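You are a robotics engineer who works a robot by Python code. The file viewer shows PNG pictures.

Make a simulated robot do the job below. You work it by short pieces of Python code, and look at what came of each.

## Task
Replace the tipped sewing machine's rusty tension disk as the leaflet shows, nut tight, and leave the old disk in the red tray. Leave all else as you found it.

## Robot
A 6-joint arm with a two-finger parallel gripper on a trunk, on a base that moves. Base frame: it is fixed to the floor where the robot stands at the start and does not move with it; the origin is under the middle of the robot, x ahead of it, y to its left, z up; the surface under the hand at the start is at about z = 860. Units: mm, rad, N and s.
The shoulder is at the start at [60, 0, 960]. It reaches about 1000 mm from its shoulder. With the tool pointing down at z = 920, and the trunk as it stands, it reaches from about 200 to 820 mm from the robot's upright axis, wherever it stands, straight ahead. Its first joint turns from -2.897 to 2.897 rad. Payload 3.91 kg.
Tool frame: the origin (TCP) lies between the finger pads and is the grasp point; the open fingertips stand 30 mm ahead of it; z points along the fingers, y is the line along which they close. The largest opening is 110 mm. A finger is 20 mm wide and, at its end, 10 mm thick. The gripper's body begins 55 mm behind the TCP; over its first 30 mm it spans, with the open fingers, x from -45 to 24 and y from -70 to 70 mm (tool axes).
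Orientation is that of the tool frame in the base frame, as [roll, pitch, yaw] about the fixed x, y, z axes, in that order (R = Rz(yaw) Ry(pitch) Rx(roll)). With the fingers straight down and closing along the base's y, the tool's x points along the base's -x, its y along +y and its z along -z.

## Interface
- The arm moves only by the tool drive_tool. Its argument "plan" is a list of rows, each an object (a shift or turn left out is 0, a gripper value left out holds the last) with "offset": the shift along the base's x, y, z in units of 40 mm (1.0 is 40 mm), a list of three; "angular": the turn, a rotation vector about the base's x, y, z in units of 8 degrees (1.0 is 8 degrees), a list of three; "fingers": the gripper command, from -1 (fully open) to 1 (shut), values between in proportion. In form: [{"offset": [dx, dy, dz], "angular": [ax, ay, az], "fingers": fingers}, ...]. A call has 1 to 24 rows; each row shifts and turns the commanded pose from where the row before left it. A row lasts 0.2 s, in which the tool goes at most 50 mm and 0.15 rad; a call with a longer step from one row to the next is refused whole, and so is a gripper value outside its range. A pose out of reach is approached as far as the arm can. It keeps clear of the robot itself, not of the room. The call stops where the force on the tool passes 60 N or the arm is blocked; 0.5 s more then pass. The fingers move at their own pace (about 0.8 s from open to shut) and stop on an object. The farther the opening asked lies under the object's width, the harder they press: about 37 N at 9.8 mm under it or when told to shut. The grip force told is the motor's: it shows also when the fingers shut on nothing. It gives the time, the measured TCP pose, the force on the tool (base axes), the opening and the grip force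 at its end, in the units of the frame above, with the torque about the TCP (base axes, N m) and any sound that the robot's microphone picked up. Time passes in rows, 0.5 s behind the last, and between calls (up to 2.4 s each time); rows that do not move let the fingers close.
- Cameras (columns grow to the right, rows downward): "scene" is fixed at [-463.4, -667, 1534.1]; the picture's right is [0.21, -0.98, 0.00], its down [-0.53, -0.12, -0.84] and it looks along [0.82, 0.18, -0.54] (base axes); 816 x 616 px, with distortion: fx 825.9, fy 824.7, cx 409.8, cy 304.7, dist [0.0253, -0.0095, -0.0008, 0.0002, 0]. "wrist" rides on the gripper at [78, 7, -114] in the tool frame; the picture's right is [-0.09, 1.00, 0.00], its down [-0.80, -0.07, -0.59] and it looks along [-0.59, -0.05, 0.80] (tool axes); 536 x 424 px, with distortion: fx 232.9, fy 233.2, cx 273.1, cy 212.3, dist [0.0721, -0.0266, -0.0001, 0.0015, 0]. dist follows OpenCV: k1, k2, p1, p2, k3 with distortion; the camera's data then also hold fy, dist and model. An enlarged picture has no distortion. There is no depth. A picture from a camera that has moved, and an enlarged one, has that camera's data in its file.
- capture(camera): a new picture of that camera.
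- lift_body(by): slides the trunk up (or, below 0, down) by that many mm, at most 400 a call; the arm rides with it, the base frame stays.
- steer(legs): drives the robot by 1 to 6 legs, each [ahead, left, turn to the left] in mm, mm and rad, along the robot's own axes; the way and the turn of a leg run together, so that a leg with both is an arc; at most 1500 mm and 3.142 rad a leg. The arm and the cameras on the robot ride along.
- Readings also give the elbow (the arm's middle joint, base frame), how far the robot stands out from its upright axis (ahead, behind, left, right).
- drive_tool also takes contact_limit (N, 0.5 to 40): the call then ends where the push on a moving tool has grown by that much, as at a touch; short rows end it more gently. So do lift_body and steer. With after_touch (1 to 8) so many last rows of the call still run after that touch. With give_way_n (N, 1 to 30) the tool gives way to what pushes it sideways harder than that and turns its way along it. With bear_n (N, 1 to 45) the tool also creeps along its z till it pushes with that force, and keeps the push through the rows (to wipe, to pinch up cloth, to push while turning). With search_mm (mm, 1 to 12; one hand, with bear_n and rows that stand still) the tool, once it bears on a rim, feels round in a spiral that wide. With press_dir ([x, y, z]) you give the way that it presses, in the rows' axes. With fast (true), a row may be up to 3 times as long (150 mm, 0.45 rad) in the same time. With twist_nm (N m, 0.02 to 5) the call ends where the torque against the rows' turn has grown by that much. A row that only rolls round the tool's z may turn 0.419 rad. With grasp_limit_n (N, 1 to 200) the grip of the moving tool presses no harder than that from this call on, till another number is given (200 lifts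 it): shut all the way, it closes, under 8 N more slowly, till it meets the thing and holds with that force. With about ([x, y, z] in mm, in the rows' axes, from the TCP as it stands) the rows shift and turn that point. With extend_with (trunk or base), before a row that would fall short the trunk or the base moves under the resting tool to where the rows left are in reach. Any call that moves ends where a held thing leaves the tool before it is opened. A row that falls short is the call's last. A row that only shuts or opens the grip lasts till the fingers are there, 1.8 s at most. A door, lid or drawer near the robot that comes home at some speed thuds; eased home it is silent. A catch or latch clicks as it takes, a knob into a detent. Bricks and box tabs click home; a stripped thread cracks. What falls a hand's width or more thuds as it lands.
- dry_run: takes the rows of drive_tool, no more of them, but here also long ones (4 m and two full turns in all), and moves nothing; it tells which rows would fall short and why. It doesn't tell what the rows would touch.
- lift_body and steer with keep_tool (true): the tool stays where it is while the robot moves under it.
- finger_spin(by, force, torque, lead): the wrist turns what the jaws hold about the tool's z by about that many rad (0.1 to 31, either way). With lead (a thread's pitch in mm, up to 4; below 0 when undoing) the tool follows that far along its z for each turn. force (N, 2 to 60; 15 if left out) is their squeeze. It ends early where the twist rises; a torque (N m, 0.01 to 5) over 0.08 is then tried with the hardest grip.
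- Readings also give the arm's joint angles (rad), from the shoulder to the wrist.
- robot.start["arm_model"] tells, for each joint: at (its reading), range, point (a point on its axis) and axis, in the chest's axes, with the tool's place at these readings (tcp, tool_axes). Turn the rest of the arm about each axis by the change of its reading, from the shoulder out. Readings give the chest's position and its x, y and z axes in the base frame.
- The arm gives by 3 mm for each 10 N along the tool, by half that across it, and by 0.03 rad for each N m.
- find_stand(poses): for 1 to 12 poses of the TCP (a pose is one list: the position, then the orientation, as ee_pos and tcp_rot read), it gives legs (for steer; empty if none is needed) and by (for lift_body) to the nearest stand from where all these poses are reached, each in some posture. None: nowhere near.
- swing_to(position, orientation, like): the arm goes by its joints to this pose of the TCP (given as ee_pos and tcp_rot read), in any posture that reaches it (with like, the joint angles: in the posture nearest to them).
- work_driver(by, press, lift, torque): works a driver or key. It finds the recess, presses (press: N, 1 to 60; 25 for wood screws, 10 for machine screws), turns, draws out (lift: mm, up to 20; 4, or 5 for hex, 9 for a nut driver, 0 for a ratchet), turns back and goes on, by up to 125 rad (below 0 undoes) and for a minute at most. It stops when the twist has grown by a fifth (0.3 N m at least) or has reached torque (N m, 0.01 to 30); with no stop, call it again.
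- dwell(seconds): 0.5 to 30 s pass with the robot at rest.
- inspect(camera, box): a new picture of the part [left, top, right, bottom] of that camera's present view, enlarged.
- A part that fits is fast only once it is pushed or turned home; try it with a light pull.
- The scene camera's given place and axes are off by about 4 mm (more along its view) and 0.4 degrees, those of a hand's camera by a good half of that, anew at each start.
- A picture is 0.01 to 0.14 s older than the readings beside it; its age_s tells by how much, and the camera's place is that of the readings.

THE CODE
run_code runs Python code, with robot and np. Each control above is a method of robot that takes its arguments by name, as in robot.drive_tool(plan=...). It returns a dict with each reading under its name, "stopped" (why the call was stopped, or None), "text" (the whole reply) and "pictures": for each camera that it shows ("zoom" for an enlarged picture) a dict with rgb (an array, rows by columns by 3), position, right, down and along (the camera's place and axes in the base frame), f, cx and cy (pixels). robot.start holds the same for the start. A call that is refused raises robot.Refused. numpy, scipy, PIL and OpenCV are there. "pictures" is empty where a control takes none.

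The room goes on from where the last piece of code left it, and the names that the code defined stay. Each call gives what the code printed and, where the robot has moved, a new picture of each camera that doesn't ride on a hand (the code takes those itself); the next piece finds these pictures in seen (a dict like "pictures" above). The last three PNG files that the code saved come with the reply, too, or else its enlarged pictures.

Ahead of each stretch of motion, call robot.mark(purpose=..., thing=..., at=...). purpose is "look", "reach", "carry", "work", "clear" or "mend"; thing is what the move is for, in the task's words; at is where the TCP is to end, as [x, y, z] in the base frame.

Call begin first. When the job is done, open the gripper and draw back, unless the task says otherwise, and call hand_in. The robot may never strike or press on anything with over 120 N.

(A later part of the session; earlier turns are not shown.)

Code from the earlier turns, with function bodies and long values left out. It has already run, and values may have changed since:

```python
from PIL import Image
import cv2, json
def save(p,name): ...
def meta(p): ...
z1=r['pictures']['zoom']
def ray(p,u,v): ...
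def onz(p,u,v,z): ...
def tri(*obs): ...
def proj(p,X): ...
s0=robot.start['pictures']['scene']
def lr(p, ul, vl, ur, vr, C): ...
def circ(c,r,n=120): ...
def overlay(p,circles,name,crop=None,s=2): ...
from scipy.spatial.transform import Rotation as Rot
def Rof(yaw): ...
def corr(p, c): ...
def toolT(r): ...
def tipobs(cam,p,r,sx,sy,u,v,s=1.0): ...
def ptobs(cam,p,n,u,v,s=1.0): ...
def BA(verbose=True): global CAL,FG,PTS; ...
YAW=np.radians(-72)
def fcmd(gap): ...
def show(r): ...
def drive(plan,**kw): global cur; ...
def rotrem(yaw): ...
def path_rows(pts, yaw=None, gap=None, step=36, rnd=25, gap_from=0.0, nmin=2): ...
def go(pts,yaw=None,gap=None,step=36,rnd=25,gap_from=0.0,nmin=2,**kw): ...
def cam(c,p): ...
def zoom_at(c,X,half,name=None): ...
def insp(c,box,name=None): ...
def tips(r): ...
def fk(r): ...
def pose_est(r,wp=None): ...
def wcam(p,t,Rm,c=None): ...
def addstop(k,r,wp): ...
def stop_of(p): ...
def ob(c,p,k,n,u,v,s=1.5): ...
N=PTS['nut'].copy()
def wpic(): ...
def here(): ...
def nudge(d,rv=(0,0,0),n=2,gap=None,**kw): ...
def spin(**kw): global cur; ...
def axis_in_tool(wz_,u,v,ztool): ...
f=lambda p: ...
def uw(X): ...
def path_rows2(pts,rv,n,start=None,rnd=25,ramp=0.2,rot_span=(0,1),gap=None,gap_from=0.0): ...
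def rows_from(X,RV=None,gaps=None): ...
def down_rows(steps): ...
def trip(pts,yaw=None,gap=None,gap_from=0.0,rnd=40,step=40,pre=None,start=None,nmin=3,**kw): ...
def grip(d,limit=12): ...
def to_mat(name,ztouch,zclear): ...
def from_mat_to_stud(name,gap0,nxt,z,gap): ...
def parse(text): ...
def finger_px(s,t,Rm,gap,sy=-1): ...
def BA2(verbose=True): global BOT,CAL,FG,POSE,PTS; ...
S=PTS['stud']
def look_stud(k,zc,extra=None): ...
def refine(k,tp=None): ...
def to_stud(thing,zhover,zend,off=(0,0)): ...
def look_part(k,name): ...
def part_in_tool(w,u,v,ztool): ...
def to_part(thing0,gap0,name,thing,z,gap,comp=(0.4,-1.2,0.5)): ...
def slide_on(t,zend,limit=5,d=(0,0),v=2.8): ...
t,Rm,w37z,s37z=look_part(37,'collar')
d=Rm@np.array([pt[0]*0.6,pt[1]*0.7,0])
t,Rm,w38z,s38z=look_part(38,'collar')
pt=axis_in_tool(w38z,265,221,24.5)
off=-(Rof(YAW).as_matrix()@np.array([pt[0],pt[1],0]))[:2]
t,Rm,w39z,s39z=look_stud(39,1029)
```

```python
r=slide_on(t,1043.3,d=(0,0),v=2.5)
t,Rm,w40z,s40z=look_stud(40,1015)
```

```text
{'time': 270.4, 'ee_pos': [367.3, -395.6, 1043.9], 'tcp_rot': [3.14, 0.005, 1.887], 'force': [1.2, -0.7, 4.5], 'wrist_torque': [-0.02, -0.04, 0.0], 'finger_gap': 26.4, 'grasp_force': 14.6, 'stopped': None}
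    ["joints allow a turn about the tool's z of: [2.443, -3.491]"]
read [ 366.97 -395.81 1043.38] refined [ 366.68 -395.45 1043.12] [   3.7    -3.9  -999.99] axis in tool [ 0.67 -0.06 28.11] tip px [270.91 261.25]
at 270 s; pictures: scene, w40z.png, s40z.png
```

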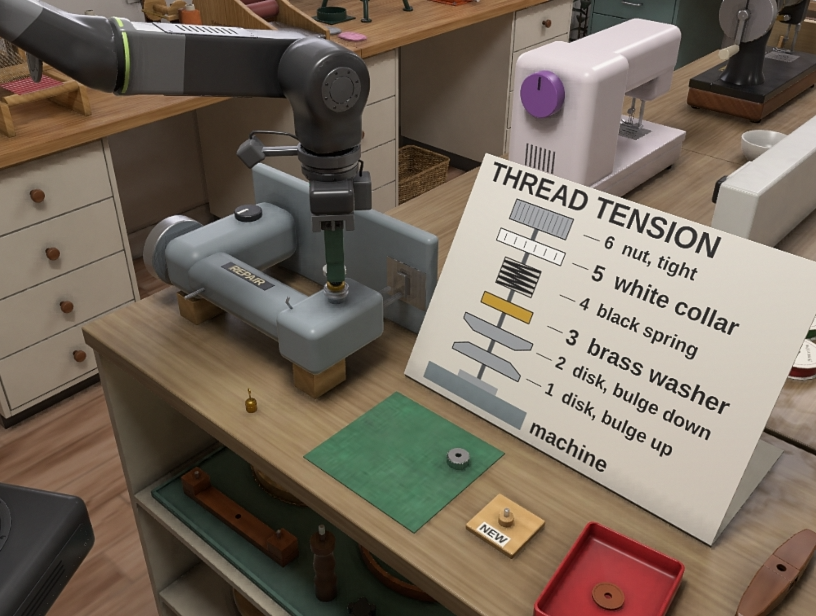

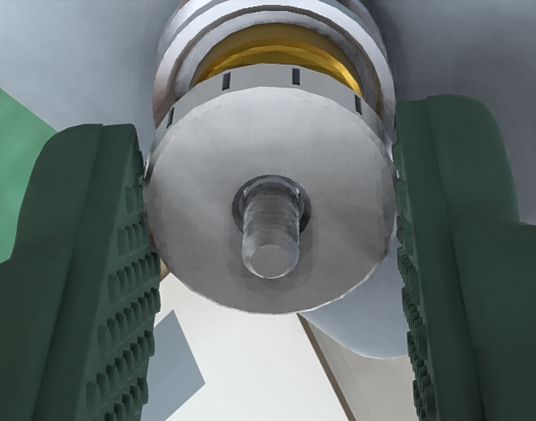

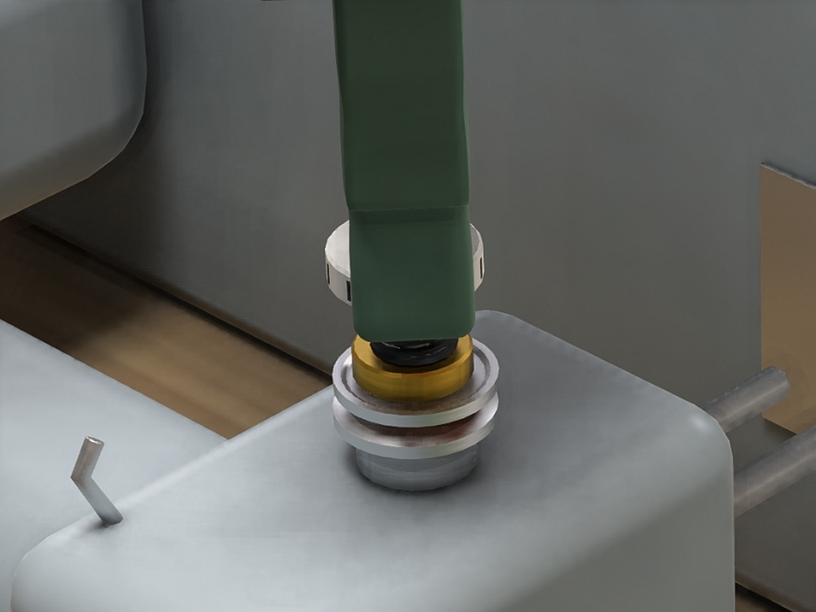

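```python
r=to_part('white collar',39,'nut','nut',895.0,None,comp=(0.2,-0.8,1.0))
t,Rm,w41z,s41z=look_part(41,'nut'); s41n=zoom_at('s',N-[0,0,25],60,'s41n.png')
```

```text
{'time': 271.8, 'ee_pos': [367.4, -395.5, 1043.6], 'tcp_rot': [-3.141, 0.001, 1.887], 'force': [-0.3, -0.1, -0.2], 'wrist_torque': [-0.03, 0.01, 0.05], 'finger_gap': 39.6, 'grasp_force': 0.1, 'stopped': None}
    ['mean force: [-0.25, -0.1, 0.05]', "joints allow a turn about the tool's z of: [2.443, -3.491]"]
{'time': 276.6, 'ee_pos': [232.7, -574.2, 894.0], 'tcp_rot': [-3.141, 0.001, 1.887], 'force': [0.6, 0.1, -0.2], 'wrist_torque': [0.02, -0.01, 0.0], 'finger_gap': 39.6, 'grasp_force': 0.1, 'stopped': None}
    ["joints allow a turn about the tool's z of: [2.793, -2.967]"]
pose [ 232.89 -575.13  894.17] [   -0.03     0.29 -1000.  ] part in tool [ 0.94  0.59 20.37] px [264.97 221.54]
at 277 s; pictures: scene, w41z.png, s41z.png, s41n.png
```

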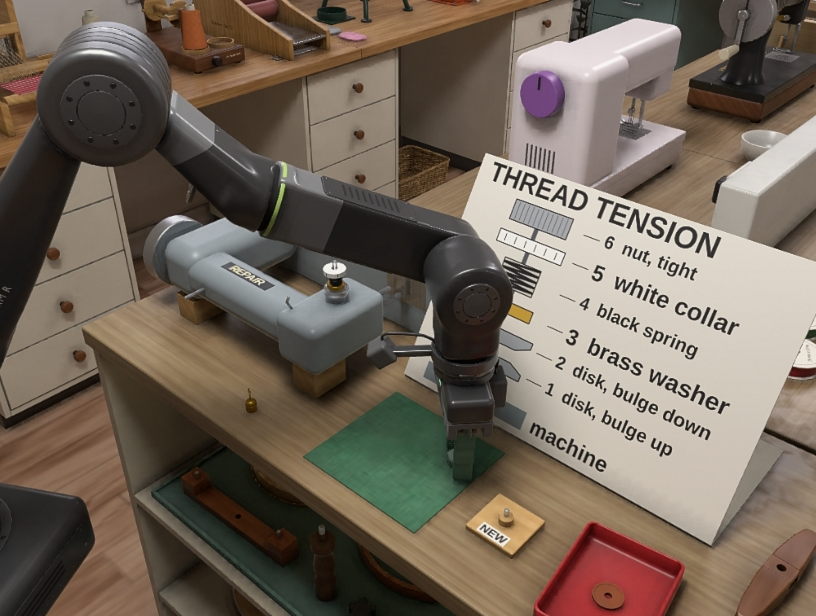

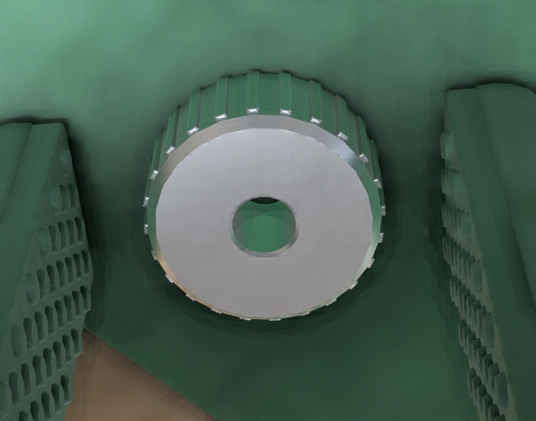

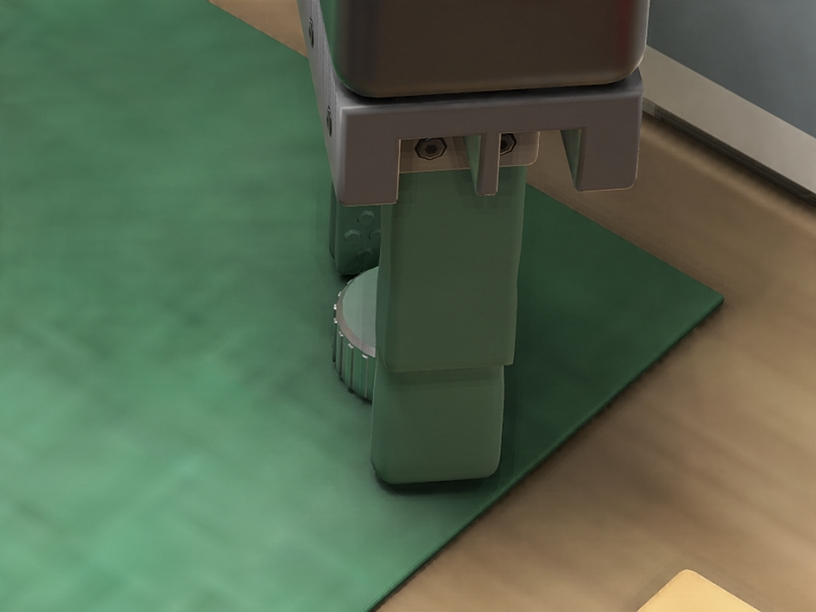

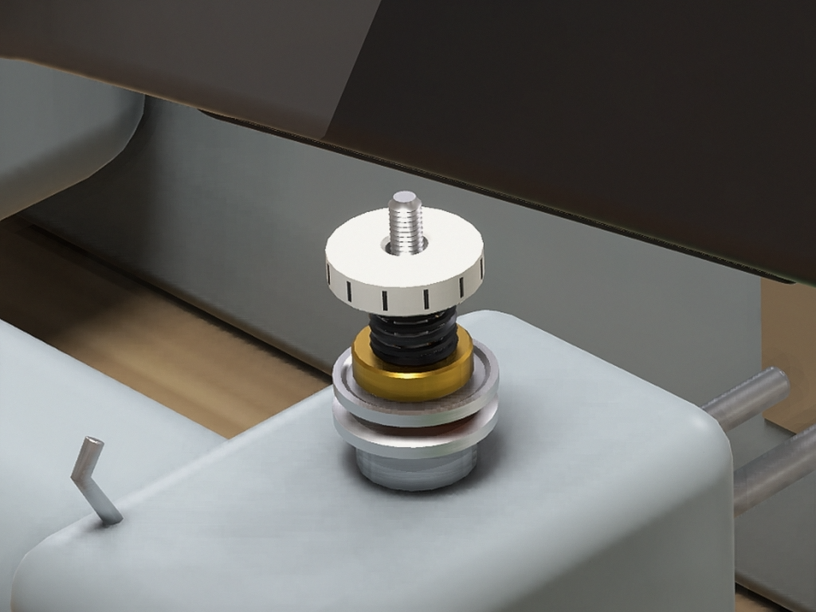

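```python
pt=axis_in_tool(w41z,265.5,227,20.2); print(pt)
d=Rm@np.array([pt[0]*0.85,pt[1]*0.7,0]); d[2]=0.6
r=grip(d,limit=20)
t,Rm,w42z,s42z=look_part(42,'nut')
```

```text
[ 0.37  0.6  20.2 ]
{'time': 278.1, 'ee_pos': [235.0, -573.0, 895.5], 'tcp_rot': [-3.141, 0.003, 1.887], 'force': [0.5, 1.3, -0.2], 'wrist_torque': [0.0, 0.03, -0.01], 'finger_gap': 23.5, 'grasp_force': 18.7, 'stopped': None}
    ["joints allow a turn about the tool's z of: [2.793, -2.967]"]
pose [ 234.28 -573.77  895.8 ] [   0.74   -3.13 -999.99] part in tool [ 0.16 -1.14 22.  ] px [261.77 215.35]
at 278 s; pictures: scene, w42z.png, s42z.png
```

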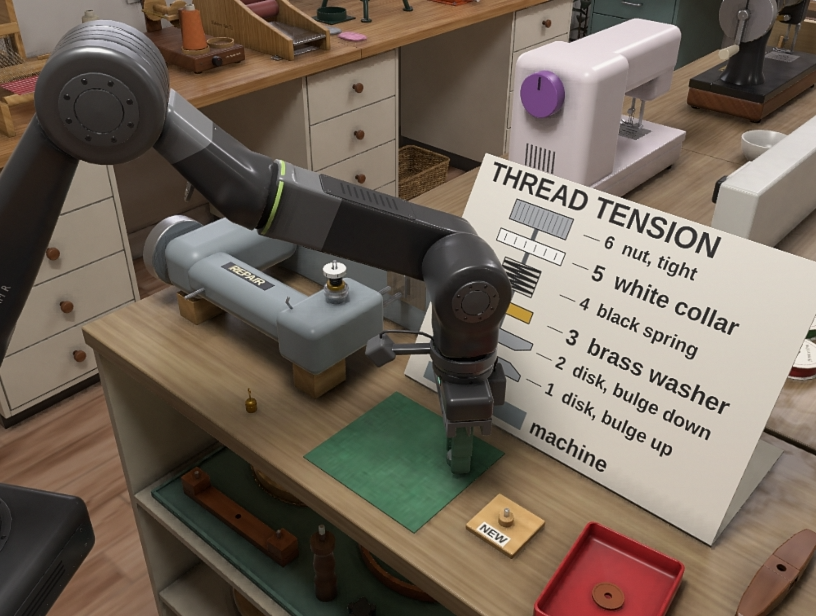

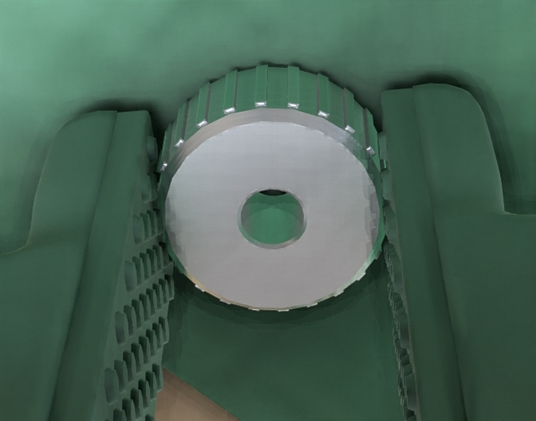

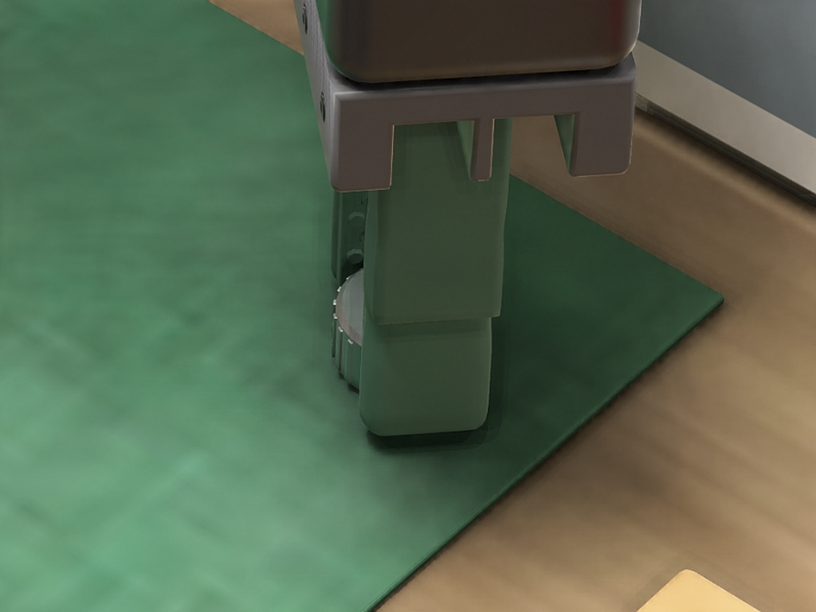

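```python
pt=axis_in_tool(w42z,272,218,21.5); print(pt)
t,Rm=here(); YF=YAW+np.pi
x,y=N[0]+0.2,N[1]+0.5
d=np.array([x,y])-t[:2]; d/=np.linalg.norm(d)
X=path_rows2([[t[0],t[1],1010],[x-38*d[0],y-38*d[1],1100],[x,y,1096],[x,y,1068]],None,24,start=t,rnd=[75,30,16])
wgt=np.ones(24); wgt[0]=.15; wgt[1]=.6; wgt[-1]=.3; wgt[-2]=.7; s=np.r_[0,np.cumsum(wgt)/wgt.sum()]
yaw0=np.arctan2(-Rm[1,0],-Rm[0,0]); tilt=(Rot.from_matrix(Rm)*Rof(yaw0).inv()).as_rotvec()
Rs=[Rot.from_rotvec(tilt*(1-0.5*si))*Rof(yaw0+(YF-yaw0)*si) for si in s]
RV=[(Rs[i+1]*Rs[i].inv()).as_rotvec() for i in range(24)]
print(max(np.linalg.norm(RV,axis=1)),X[:4,2])
rows=rows_from(X,RV); print(robot.dry_run(plan=rows)['text'])
robot.mark(purpose='carry',thing='nut',at=[N[0],N[1],1057])
r=drive(rows); print(r['joint angles'])
t,Rm=here(); print(t,Rm[:,2]*1000,Rm.T@(S-t))
w43z=zoom_at('w',np.r_[N[:2],1033],45,'w43z.png'); s43z=zoom_at('s',N-[0,0,10],60,'s43z.png')
print('axis px scene',proj(cam('s',s43z),[np.r_[N[:2],z] for z in (1046,1040,1034)]))
print('axis px wrist',proj(wcam(w43z,t,Rm),[np.r_[N[:2],z] for z in (1029,1018.8,992.7)]))
```

```text
[ 0.02 -0.05 21.5 ]
0.14435734302183617 [895.8  897.64 902.97 911.46]
every row is in reach
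{'time': 283.4, 'ee_pos': [367.3, -394.8, 1066.7], 'tcp_rot': [3.141, 0.0, -1.259], 'force': [0.8, -0.6, 0.1], 'wrist_torque': [0.02, -0.01, 0.02], 'finger_gap': 23.4, 'grasp_force': 18.7, 'stopped': None}
    ["joints allow a turn about the tool's z of: [5.585, -0.349]"]
[0.778, 0.454, 0.0, 1.246, 0.0, 1.44, -2.662]
[ 367.21 -394.87 1066.6 ] [    0.72    -0.04 -1000.  ] [-0.15  0.7  37.6 ]
axis px scene [[407.29 185.66]
 [408.81 215.22]
 [410.32 244.57]]
axis px wrist [[279.96 185.11]
 [280.48 146.62]
 [281.6   63.19]]
at 283 s; pictures: scene, w43z.png, s43z.png
```

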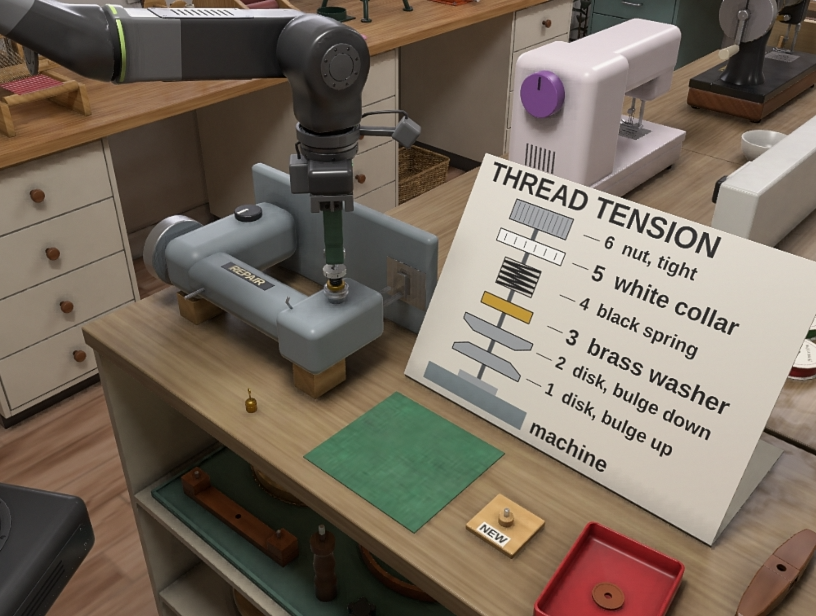

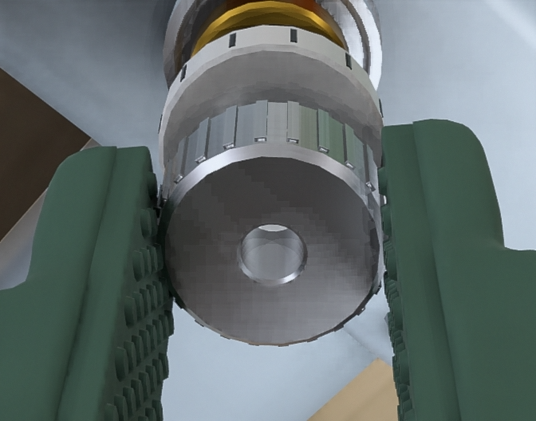

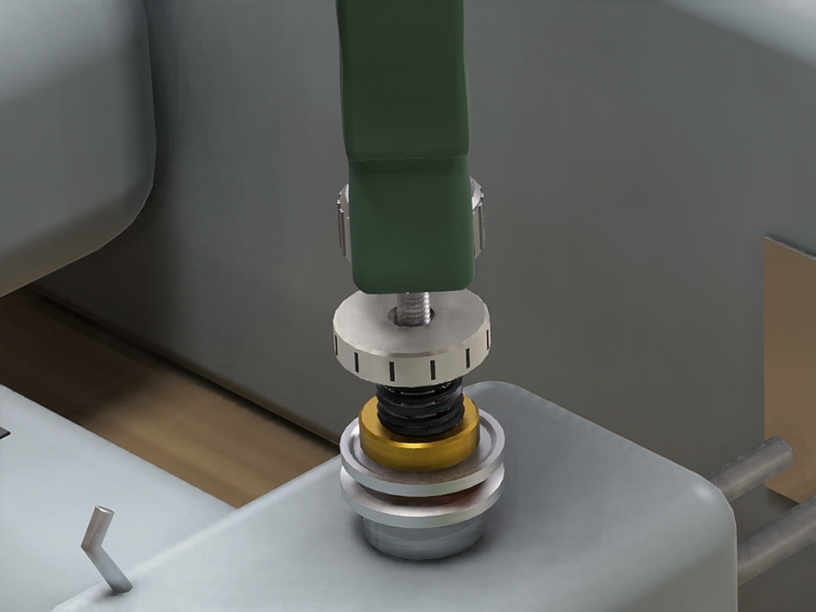

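```python
rows=down_rows([1,1.5,1.5,1.2,1,1,1,1,1,1,1,1]); rows[0]['offset'][0]=-0.1/40; rows[0]['offset'][1]=0.3/40
r=drive(rows,contact_limit=3.5)
t,Rm=here(); print(t,Rm[:,2]*1000,Rm.T@(S-t))
w44z=zoom_at('w',np.r_[N[:2],1030],45,'w44z.png'); s44z=zoom_at('s',N-[0,0,10],60,'s44z.png')
print('axis px scene',proj(cam('s',s44z),[np.r_[N[:2],z] for z in (1036,1030,1024)]))
```

```text
{'time': 285.3, 'ee_pos': [366.1, -394.1, 1061.1], 'tcp_rot': [3.141, -0.001, -1.261], 'force': [1.9, -0.8, 1.1], 'wrist_torque': [-0.04, -0.04, 0.0], 'finger_gap': 23.4, 'grasp_force': 18.5, 'stopped': "stopped in row 7: the force on the tool changed by as much as was asked; the commanded pose now lies on the row's line, as far along as the tool got"}
    ["joints allow a turn about the tool's z of: [5.585, -0.349]", "stopped in row 7: the force on the tool changed by as much as was asked; the commanded pose now lies on the row's line, as far along as the tool got"]
[ 366.09 -394.04 1061.32] [    1.62    -1.81 -1000.  ] [ 0.92 -0.11 32.32]
axis px scene [[409.82 234.81]
 [411.32 264.04]
 [412.81 293.07]]
at 285 s; pictures: scene, w44z.png, s44z.png
```

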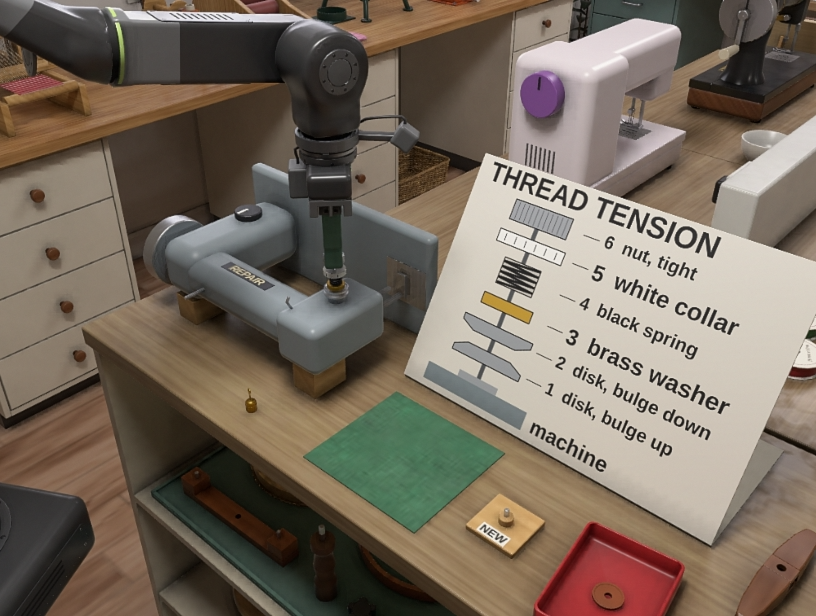

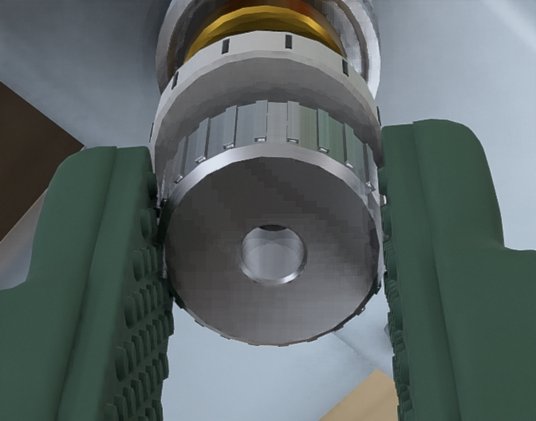

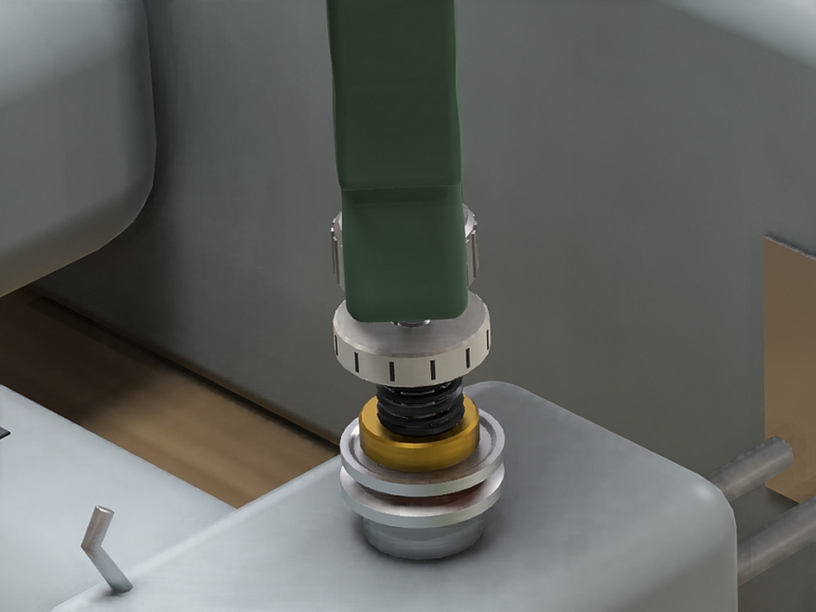

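```python
rows=down_rows([0.2,0.8,1,1,1,1,1,0.8]); rows[0]['offset'][0]=0.55/40; rows[0]['offset'][1]=-0.4/40
r=drive(rows,contact_limit=5)
t,Rm=here(); print(t,Rm[:,2]*1000,Rm.T@(S-t))
w45z=zoom_at('w',np.r_[N[:2],1030],45,'w45z.png'); s45z=zoom_at('s',N-[0,0,10],60,'s45z.png')
```

```text
{'time': 287.3, 'ee_pos': [366.2, -395.2, 1057.3], 'tcp_rot': [-3.14, 0.0, -1.261], 'force': [2.3, 1.7, -0.5], 'wrist_torque': [0.02, -0.09, -0.01], 'finger_gap': 23.4, 'grasp_force': 18.3, 'stopped': "stopped in row 7: the force on the tool changed by as much as was asked; the commanded pose now lies on the row's line, as far along as the tool got"}
    ["joints allow a turn about the tool's z of: [5.585, -0.349]", "stopped in row 7: the force on the tool changed by as much as was asked; the commanded pose now lies on the row's line, as far along as the tool got"]
[ 366.54 -394.34 1057.35] [    1.74     0.74 -1000.  ] [ 0.57  0.26 28.35]
at 287 s; pictures: scene, w45z.png, s45z.png
```

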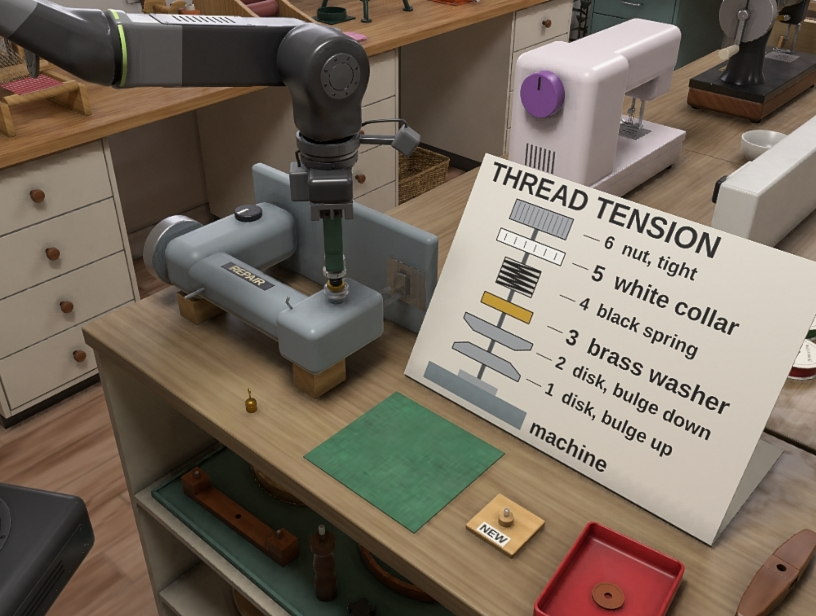

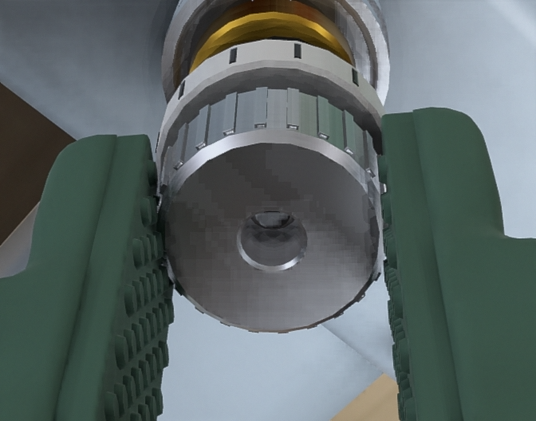

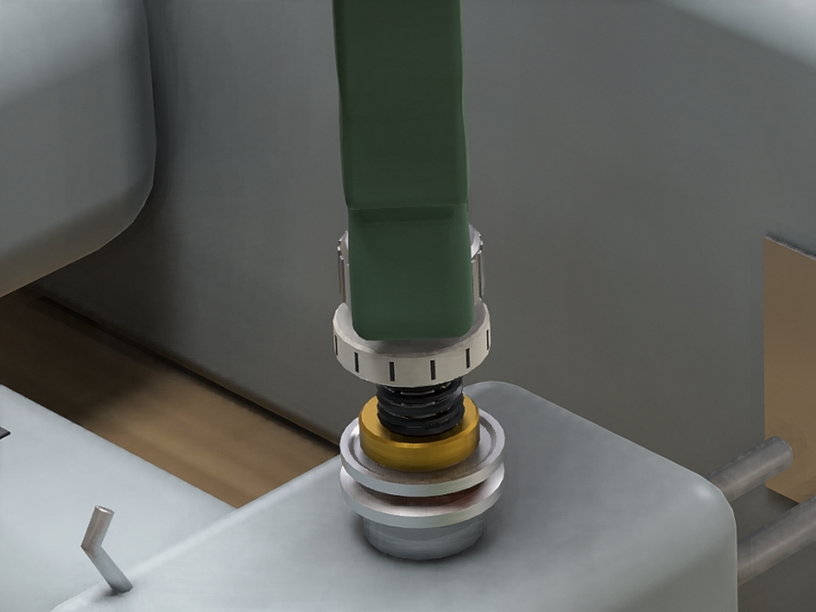

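```python
robot.mark(purpose='work',thing='nut',at=[N[0],N[1],1056])
ang=[0.1,0.2]+[0.3]*16+[0.2,0.1]
rows=[dict(angular=[0,0,-float(np.degrees(a))/8]) for a in ang]; print(sum(ang))
r=drive(rows,bear_n=4,twist_nm=0.2); print(r['joint angles'])
t,Rm=here(); print(t,Rm[:,2]*1000,Rm.T@(S-t))
w46z=zoom_at('w',np.r_[N[:2],1030],45,'w46z.png'); s46z=zoom_at('s',N-[0,0,10],60,'s46z.png')
```

```text
5.3999999999999995
{'time': 291.7, 'ee_pos': [367.7, -393.6, 1055.4], 'tcp_rot': [-3.142, -0.007, -0.376], 'force': [5.3, -0.8, 4.4], 'wrist_torque': [0.01, -0.21, -0.02], 'finger_gap': 23.6, 'grasp_force': 18.3, 'stopped': None}
    ["joints allow a turn about the tool's z of: [0.175, -5.76]"]
[0.78, 0.457, 0.0, 1.274, 0.002, 1.403, 2.737]
[ 366.36 -394.01 1055.76] [   5.76   -2.83 -999.98] [ 0.32  0.8  26.76]
at 292 s; pictures: scene, w46z.png, s46z.png
```

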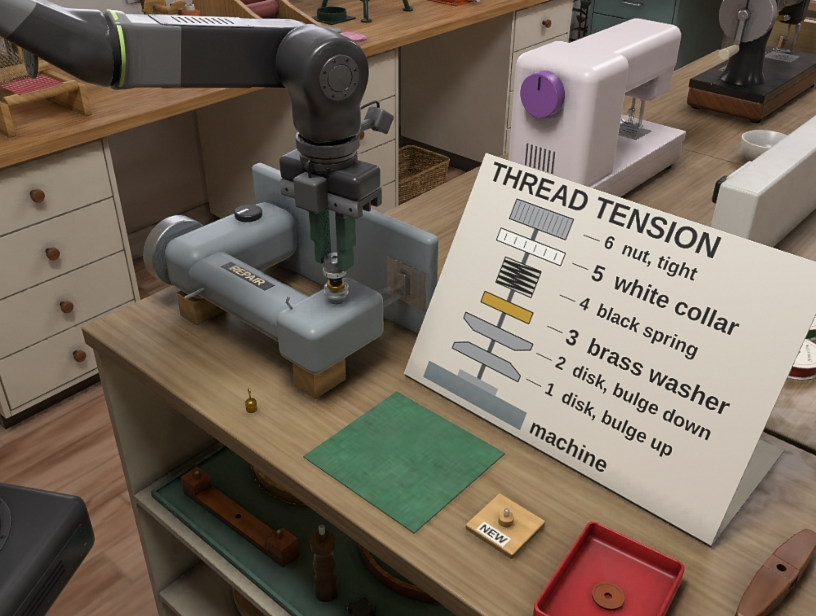

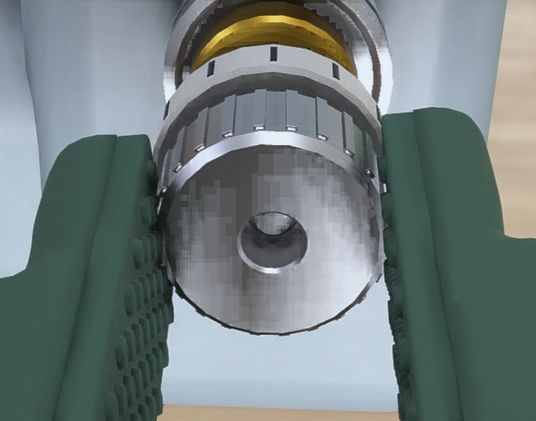

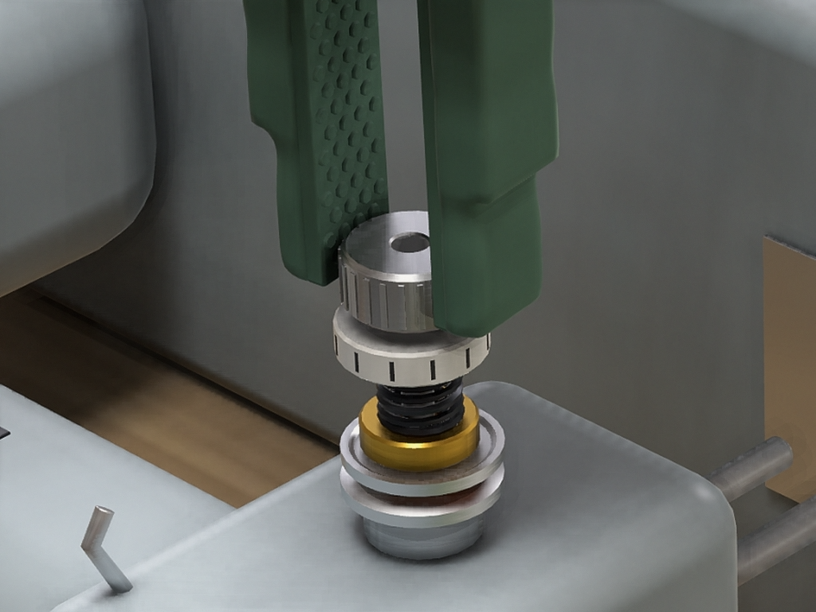

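```python
r=drive([dict(offset=[0.6/40,-0.1/40,0.6/40])],grasp_limit_n=200)
robot.mark(purpose='work',thing='nut',at=[N[0],N[1],1052.5])
r=spin(by=28,force=15,torque=0.4,lead=1.0)
t,Rm=here(); print(t,Rm[:,2]*1000,Rm.T@(S-t))
w47z=zoom_at('w',np.r_[N[:2],1026],45,'w47z.png'); s47z=zoom_at('s',N-[0,0,10],60,'s47z.png')
```

```text
{'time': 292.3, 'ee_pos': [367.7, -393.7, 1055.5], 'tcp_rot': [-3.142, -0.009, -0.376], 'force': [2.8, 1.7, 2.3], 'wrist_torque': [0.0, -0.04, 0.01], 'finger_gap': 23.3, 'grasp_force': 36.0, 'stopped': None}
    ["joints allow a turn about the tool's z of: [0.175, -5.76]"]
{'time': 359.2, 'ee_pos': [365.8, -394.9, 1052.8], 'tcp_rot': [3.141, 0.005, -0.198], 'force': [-0.3, -0.3, -0.1], 'wrist_torque': [-0.02, 0.0, 0.0], 'finger_gap': 37.8, 'grasp_force': 0.1, 'stopped': None}
    ['mean force: [0.04, 0.48, -0.33]', 'joint angles: [0.778, 0.464, 0.0, 1.274, -0.003, 1.407, 2.564]', 'fingers rolled: 18.675', 'strokes: 7']
[ 365.77 -394.67 1052.88] [  -4.75   -0.02 -999.99] [ 0.9   0.1  23.87]
at 359 s; pictures: scene, w47z.png, s47z.png
```

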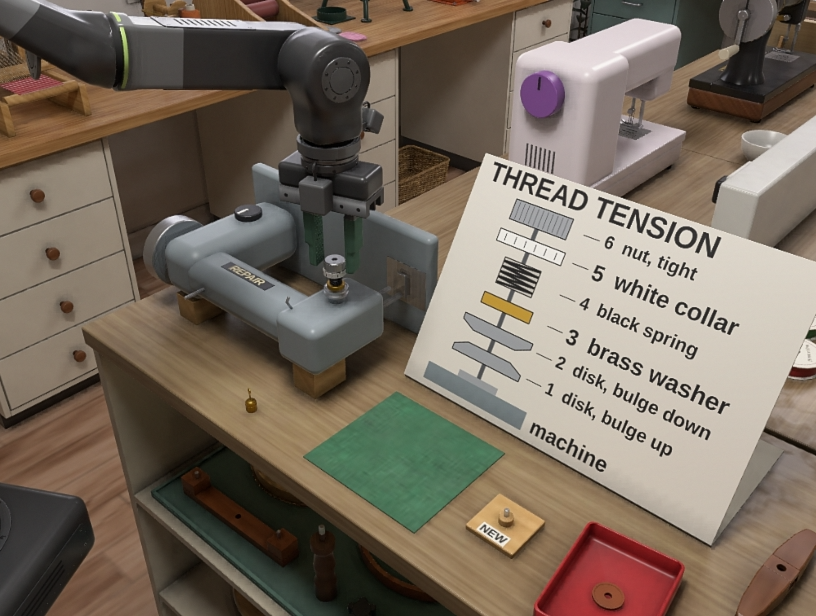

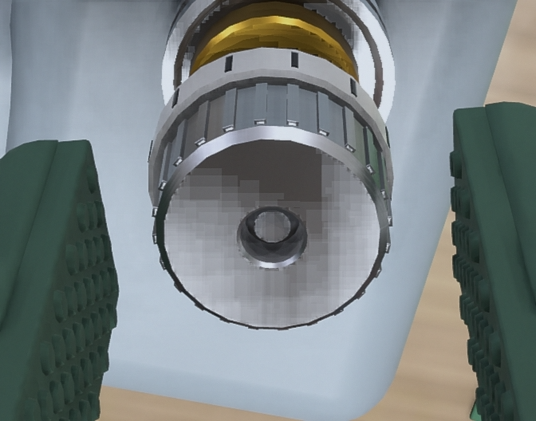

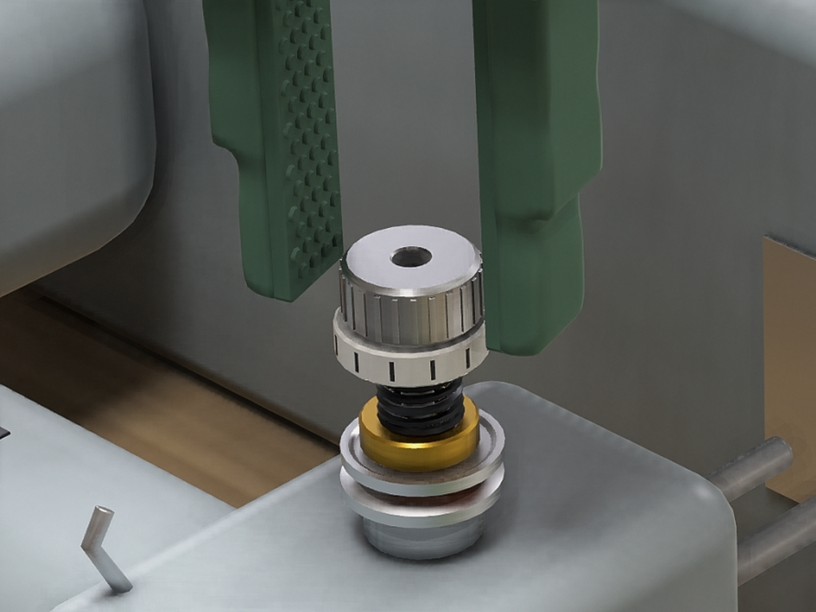

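```python
r=spin(by=9,force=15,torque=0.4,lead=1.0)
t,Rm=here(); print(t,Rm[:,2]*1000,Rm.T@(S-t))
w48z=zoom_at('w',np.r_[N[:2],1026],45,'w48z.png'); s48z=insp('s',[290,235,390,325],'s48z.png')
```

```text
{'time': 392.8, 'ee_pos': [366.6, -394.7, 1052.7], 'tcp_rot': [-3.141, -0.002, 2.401], 'force': [-0.2, 0.4, -0.8], 'wrist_torque': [0.0, -0.01, 0.0], 'finger_gap': 37.4, 'grasp_force': 0.1, 'stopped': 'the twist at the wrist rose to the torque asked for'}
    ['mean force: [-0.21, -0.91, -0.44]', 'joint angles: [0.777, 0.464, 0.0, 1.272, -0.003, 1.403, -0.037]', 'fingers rolled: 3.683', 'strokes: 4', 'stopped: the twist at the wrist rose to the torque asked for']
[ 367.14 -395.8  1053.17] [   -1.66    -1.94 -1000.  ] [ 1.04  0.28 24.16]
at 393 s; pictures: scene, w48z.png, s48z.png
```

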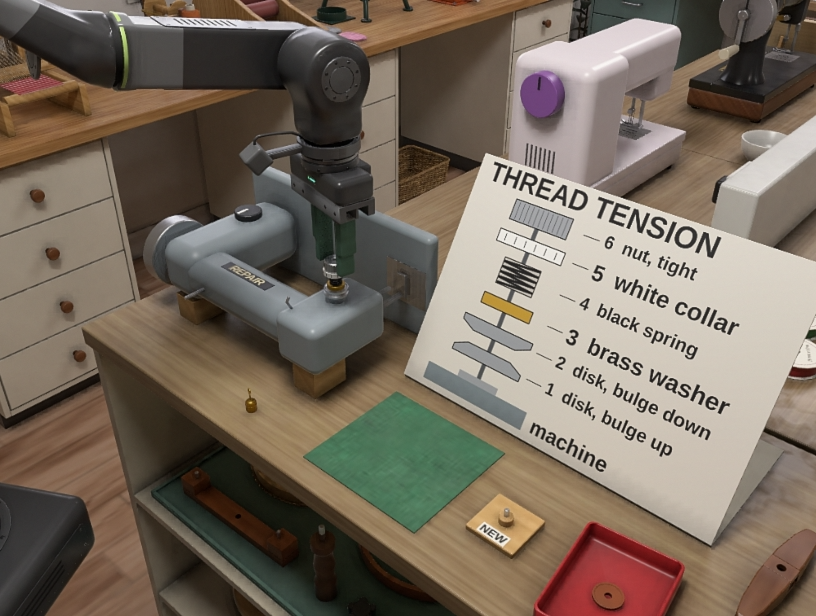

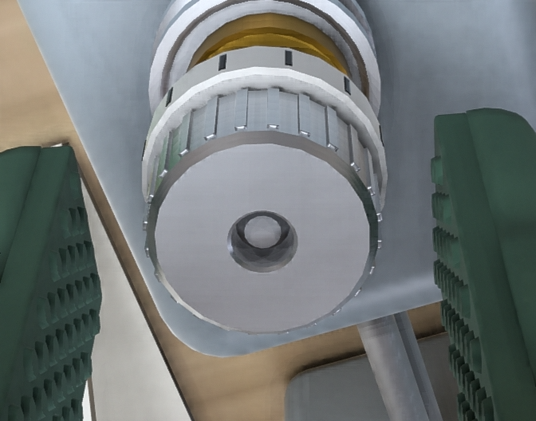

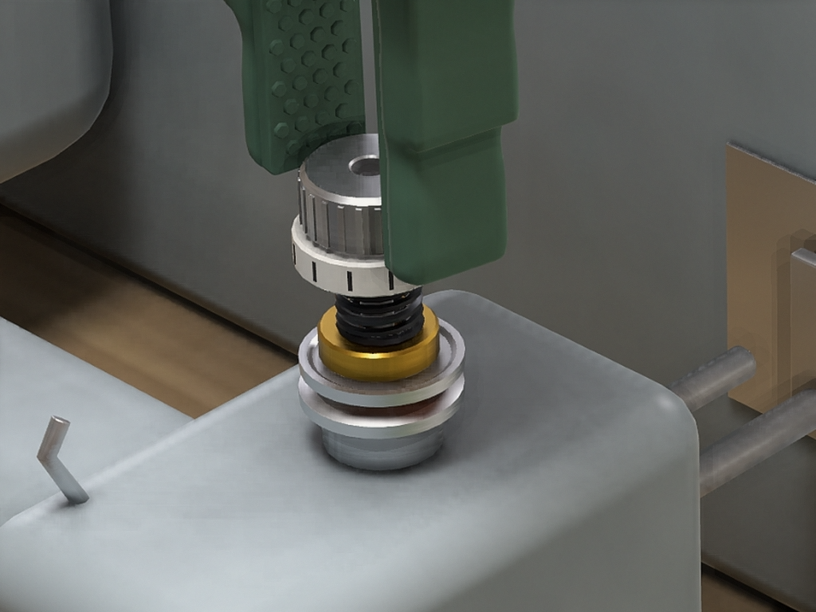

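```python
t,Rm=here(); yaw_now=np.arctan2(-Rm[1,0],-Rm[0,0])
robot.mark(purpose='clear',thing='nut',at=[350,-320,1210])
r=trip([[t[0],t[1],1140],[350,-320,1210]],yaw=yaw_now,gap=110,gap_from=0.1,rnd=50,step=30)
sf=insp('s',[290,235,390,325]); 
Image.fromarray(np.hstack([z1['rgb'][100:500,240:520],sf['rgb'][100:500,240:520]]).repeat(2,0).repeat(2,1)).save('a.png')
fin=robot.capture(camera='scene')['pictures']['scene']
df=np.abs(cv2.GaussianBlur(fin['rgb'].astype(float),(0,0),1)-cv2.GaussianBlur(s0['rgb'].astype(float),(0,0),1)).max(2)
Image.fromarray(np.clip(df*4,0,255).astype(np.uint8)).save('b.png')
insp('s',[440,470,716,616],'c.png');
```

```text
{'time': 395.2, 'ee_pos': [349.4, -319.4, 1209.4], 'tcp_rot': [-3.136, 0.006, 2.401], 'force': [-0.2, -0.2, 0.0], 'wrist_torque': [0.02, -0.02, 0.02], 'finger_gap': 109.6, 'grasp_force': 0.1, 'stopped': None}
    ["joints allow a turn about the tool's z of: [2.793, -2.967]"]
at 395 s; pictures: scene, a.png, b.png, c.png
```

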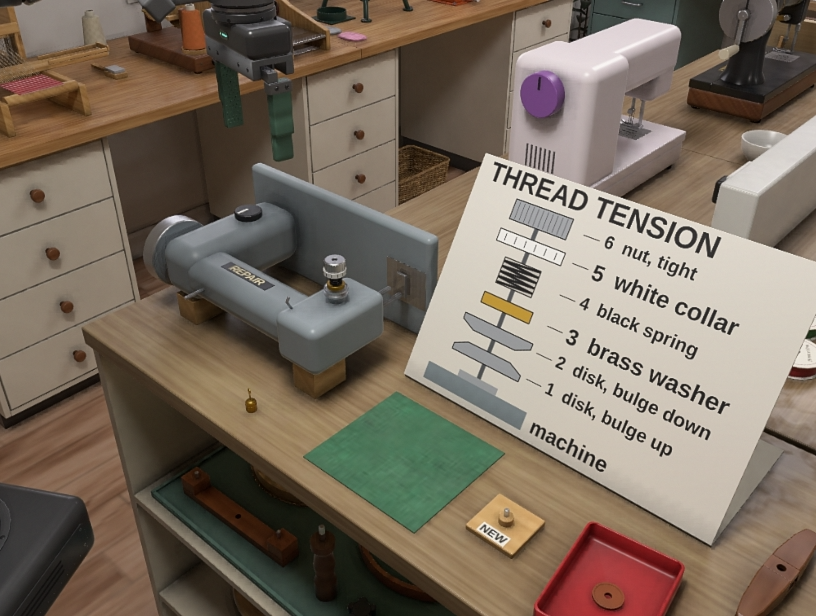

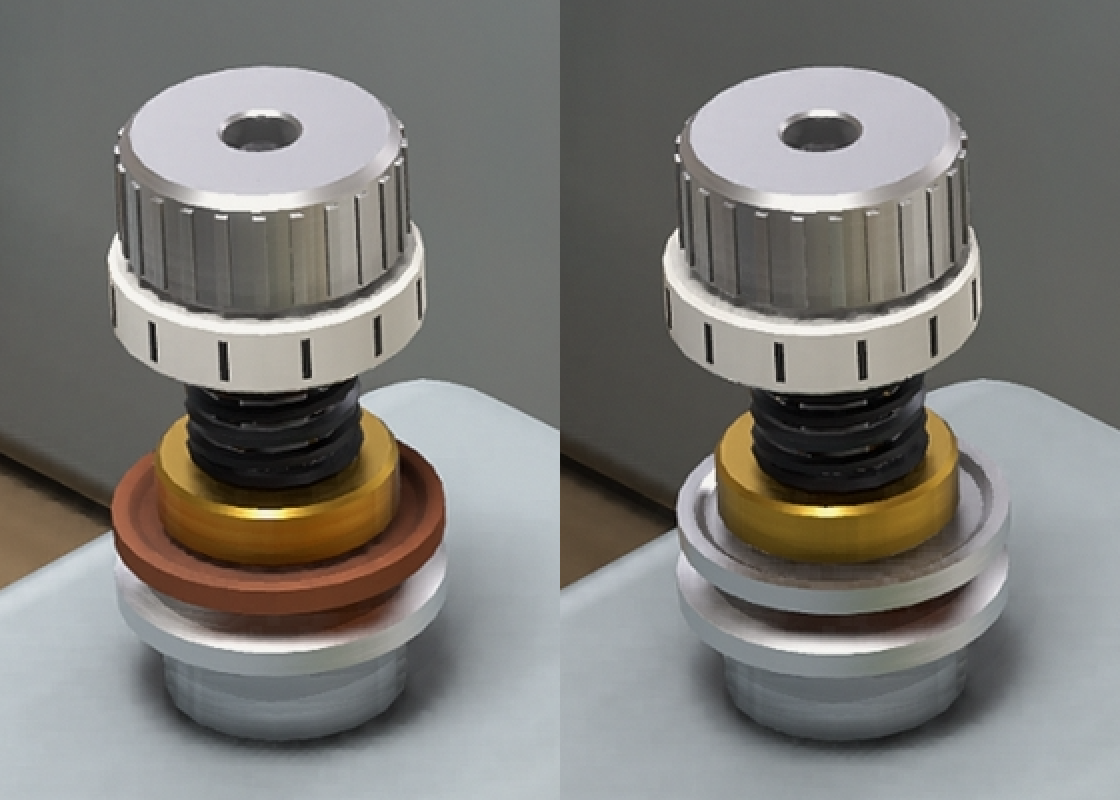

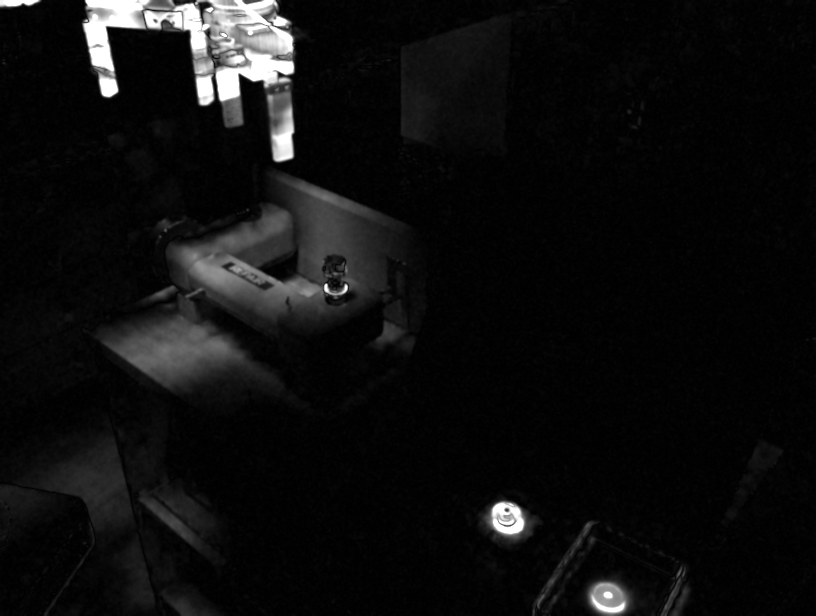

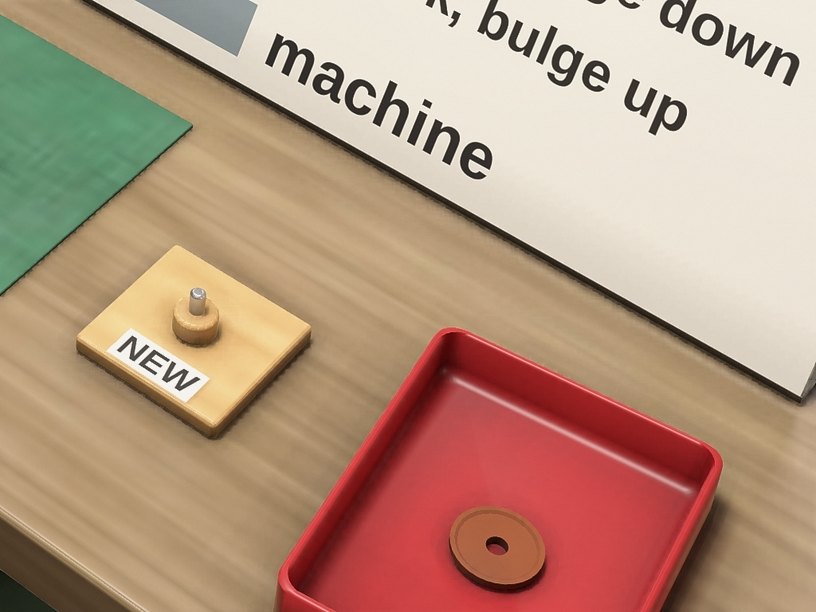

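Request:
hand_in()

```text
Handed in.
```

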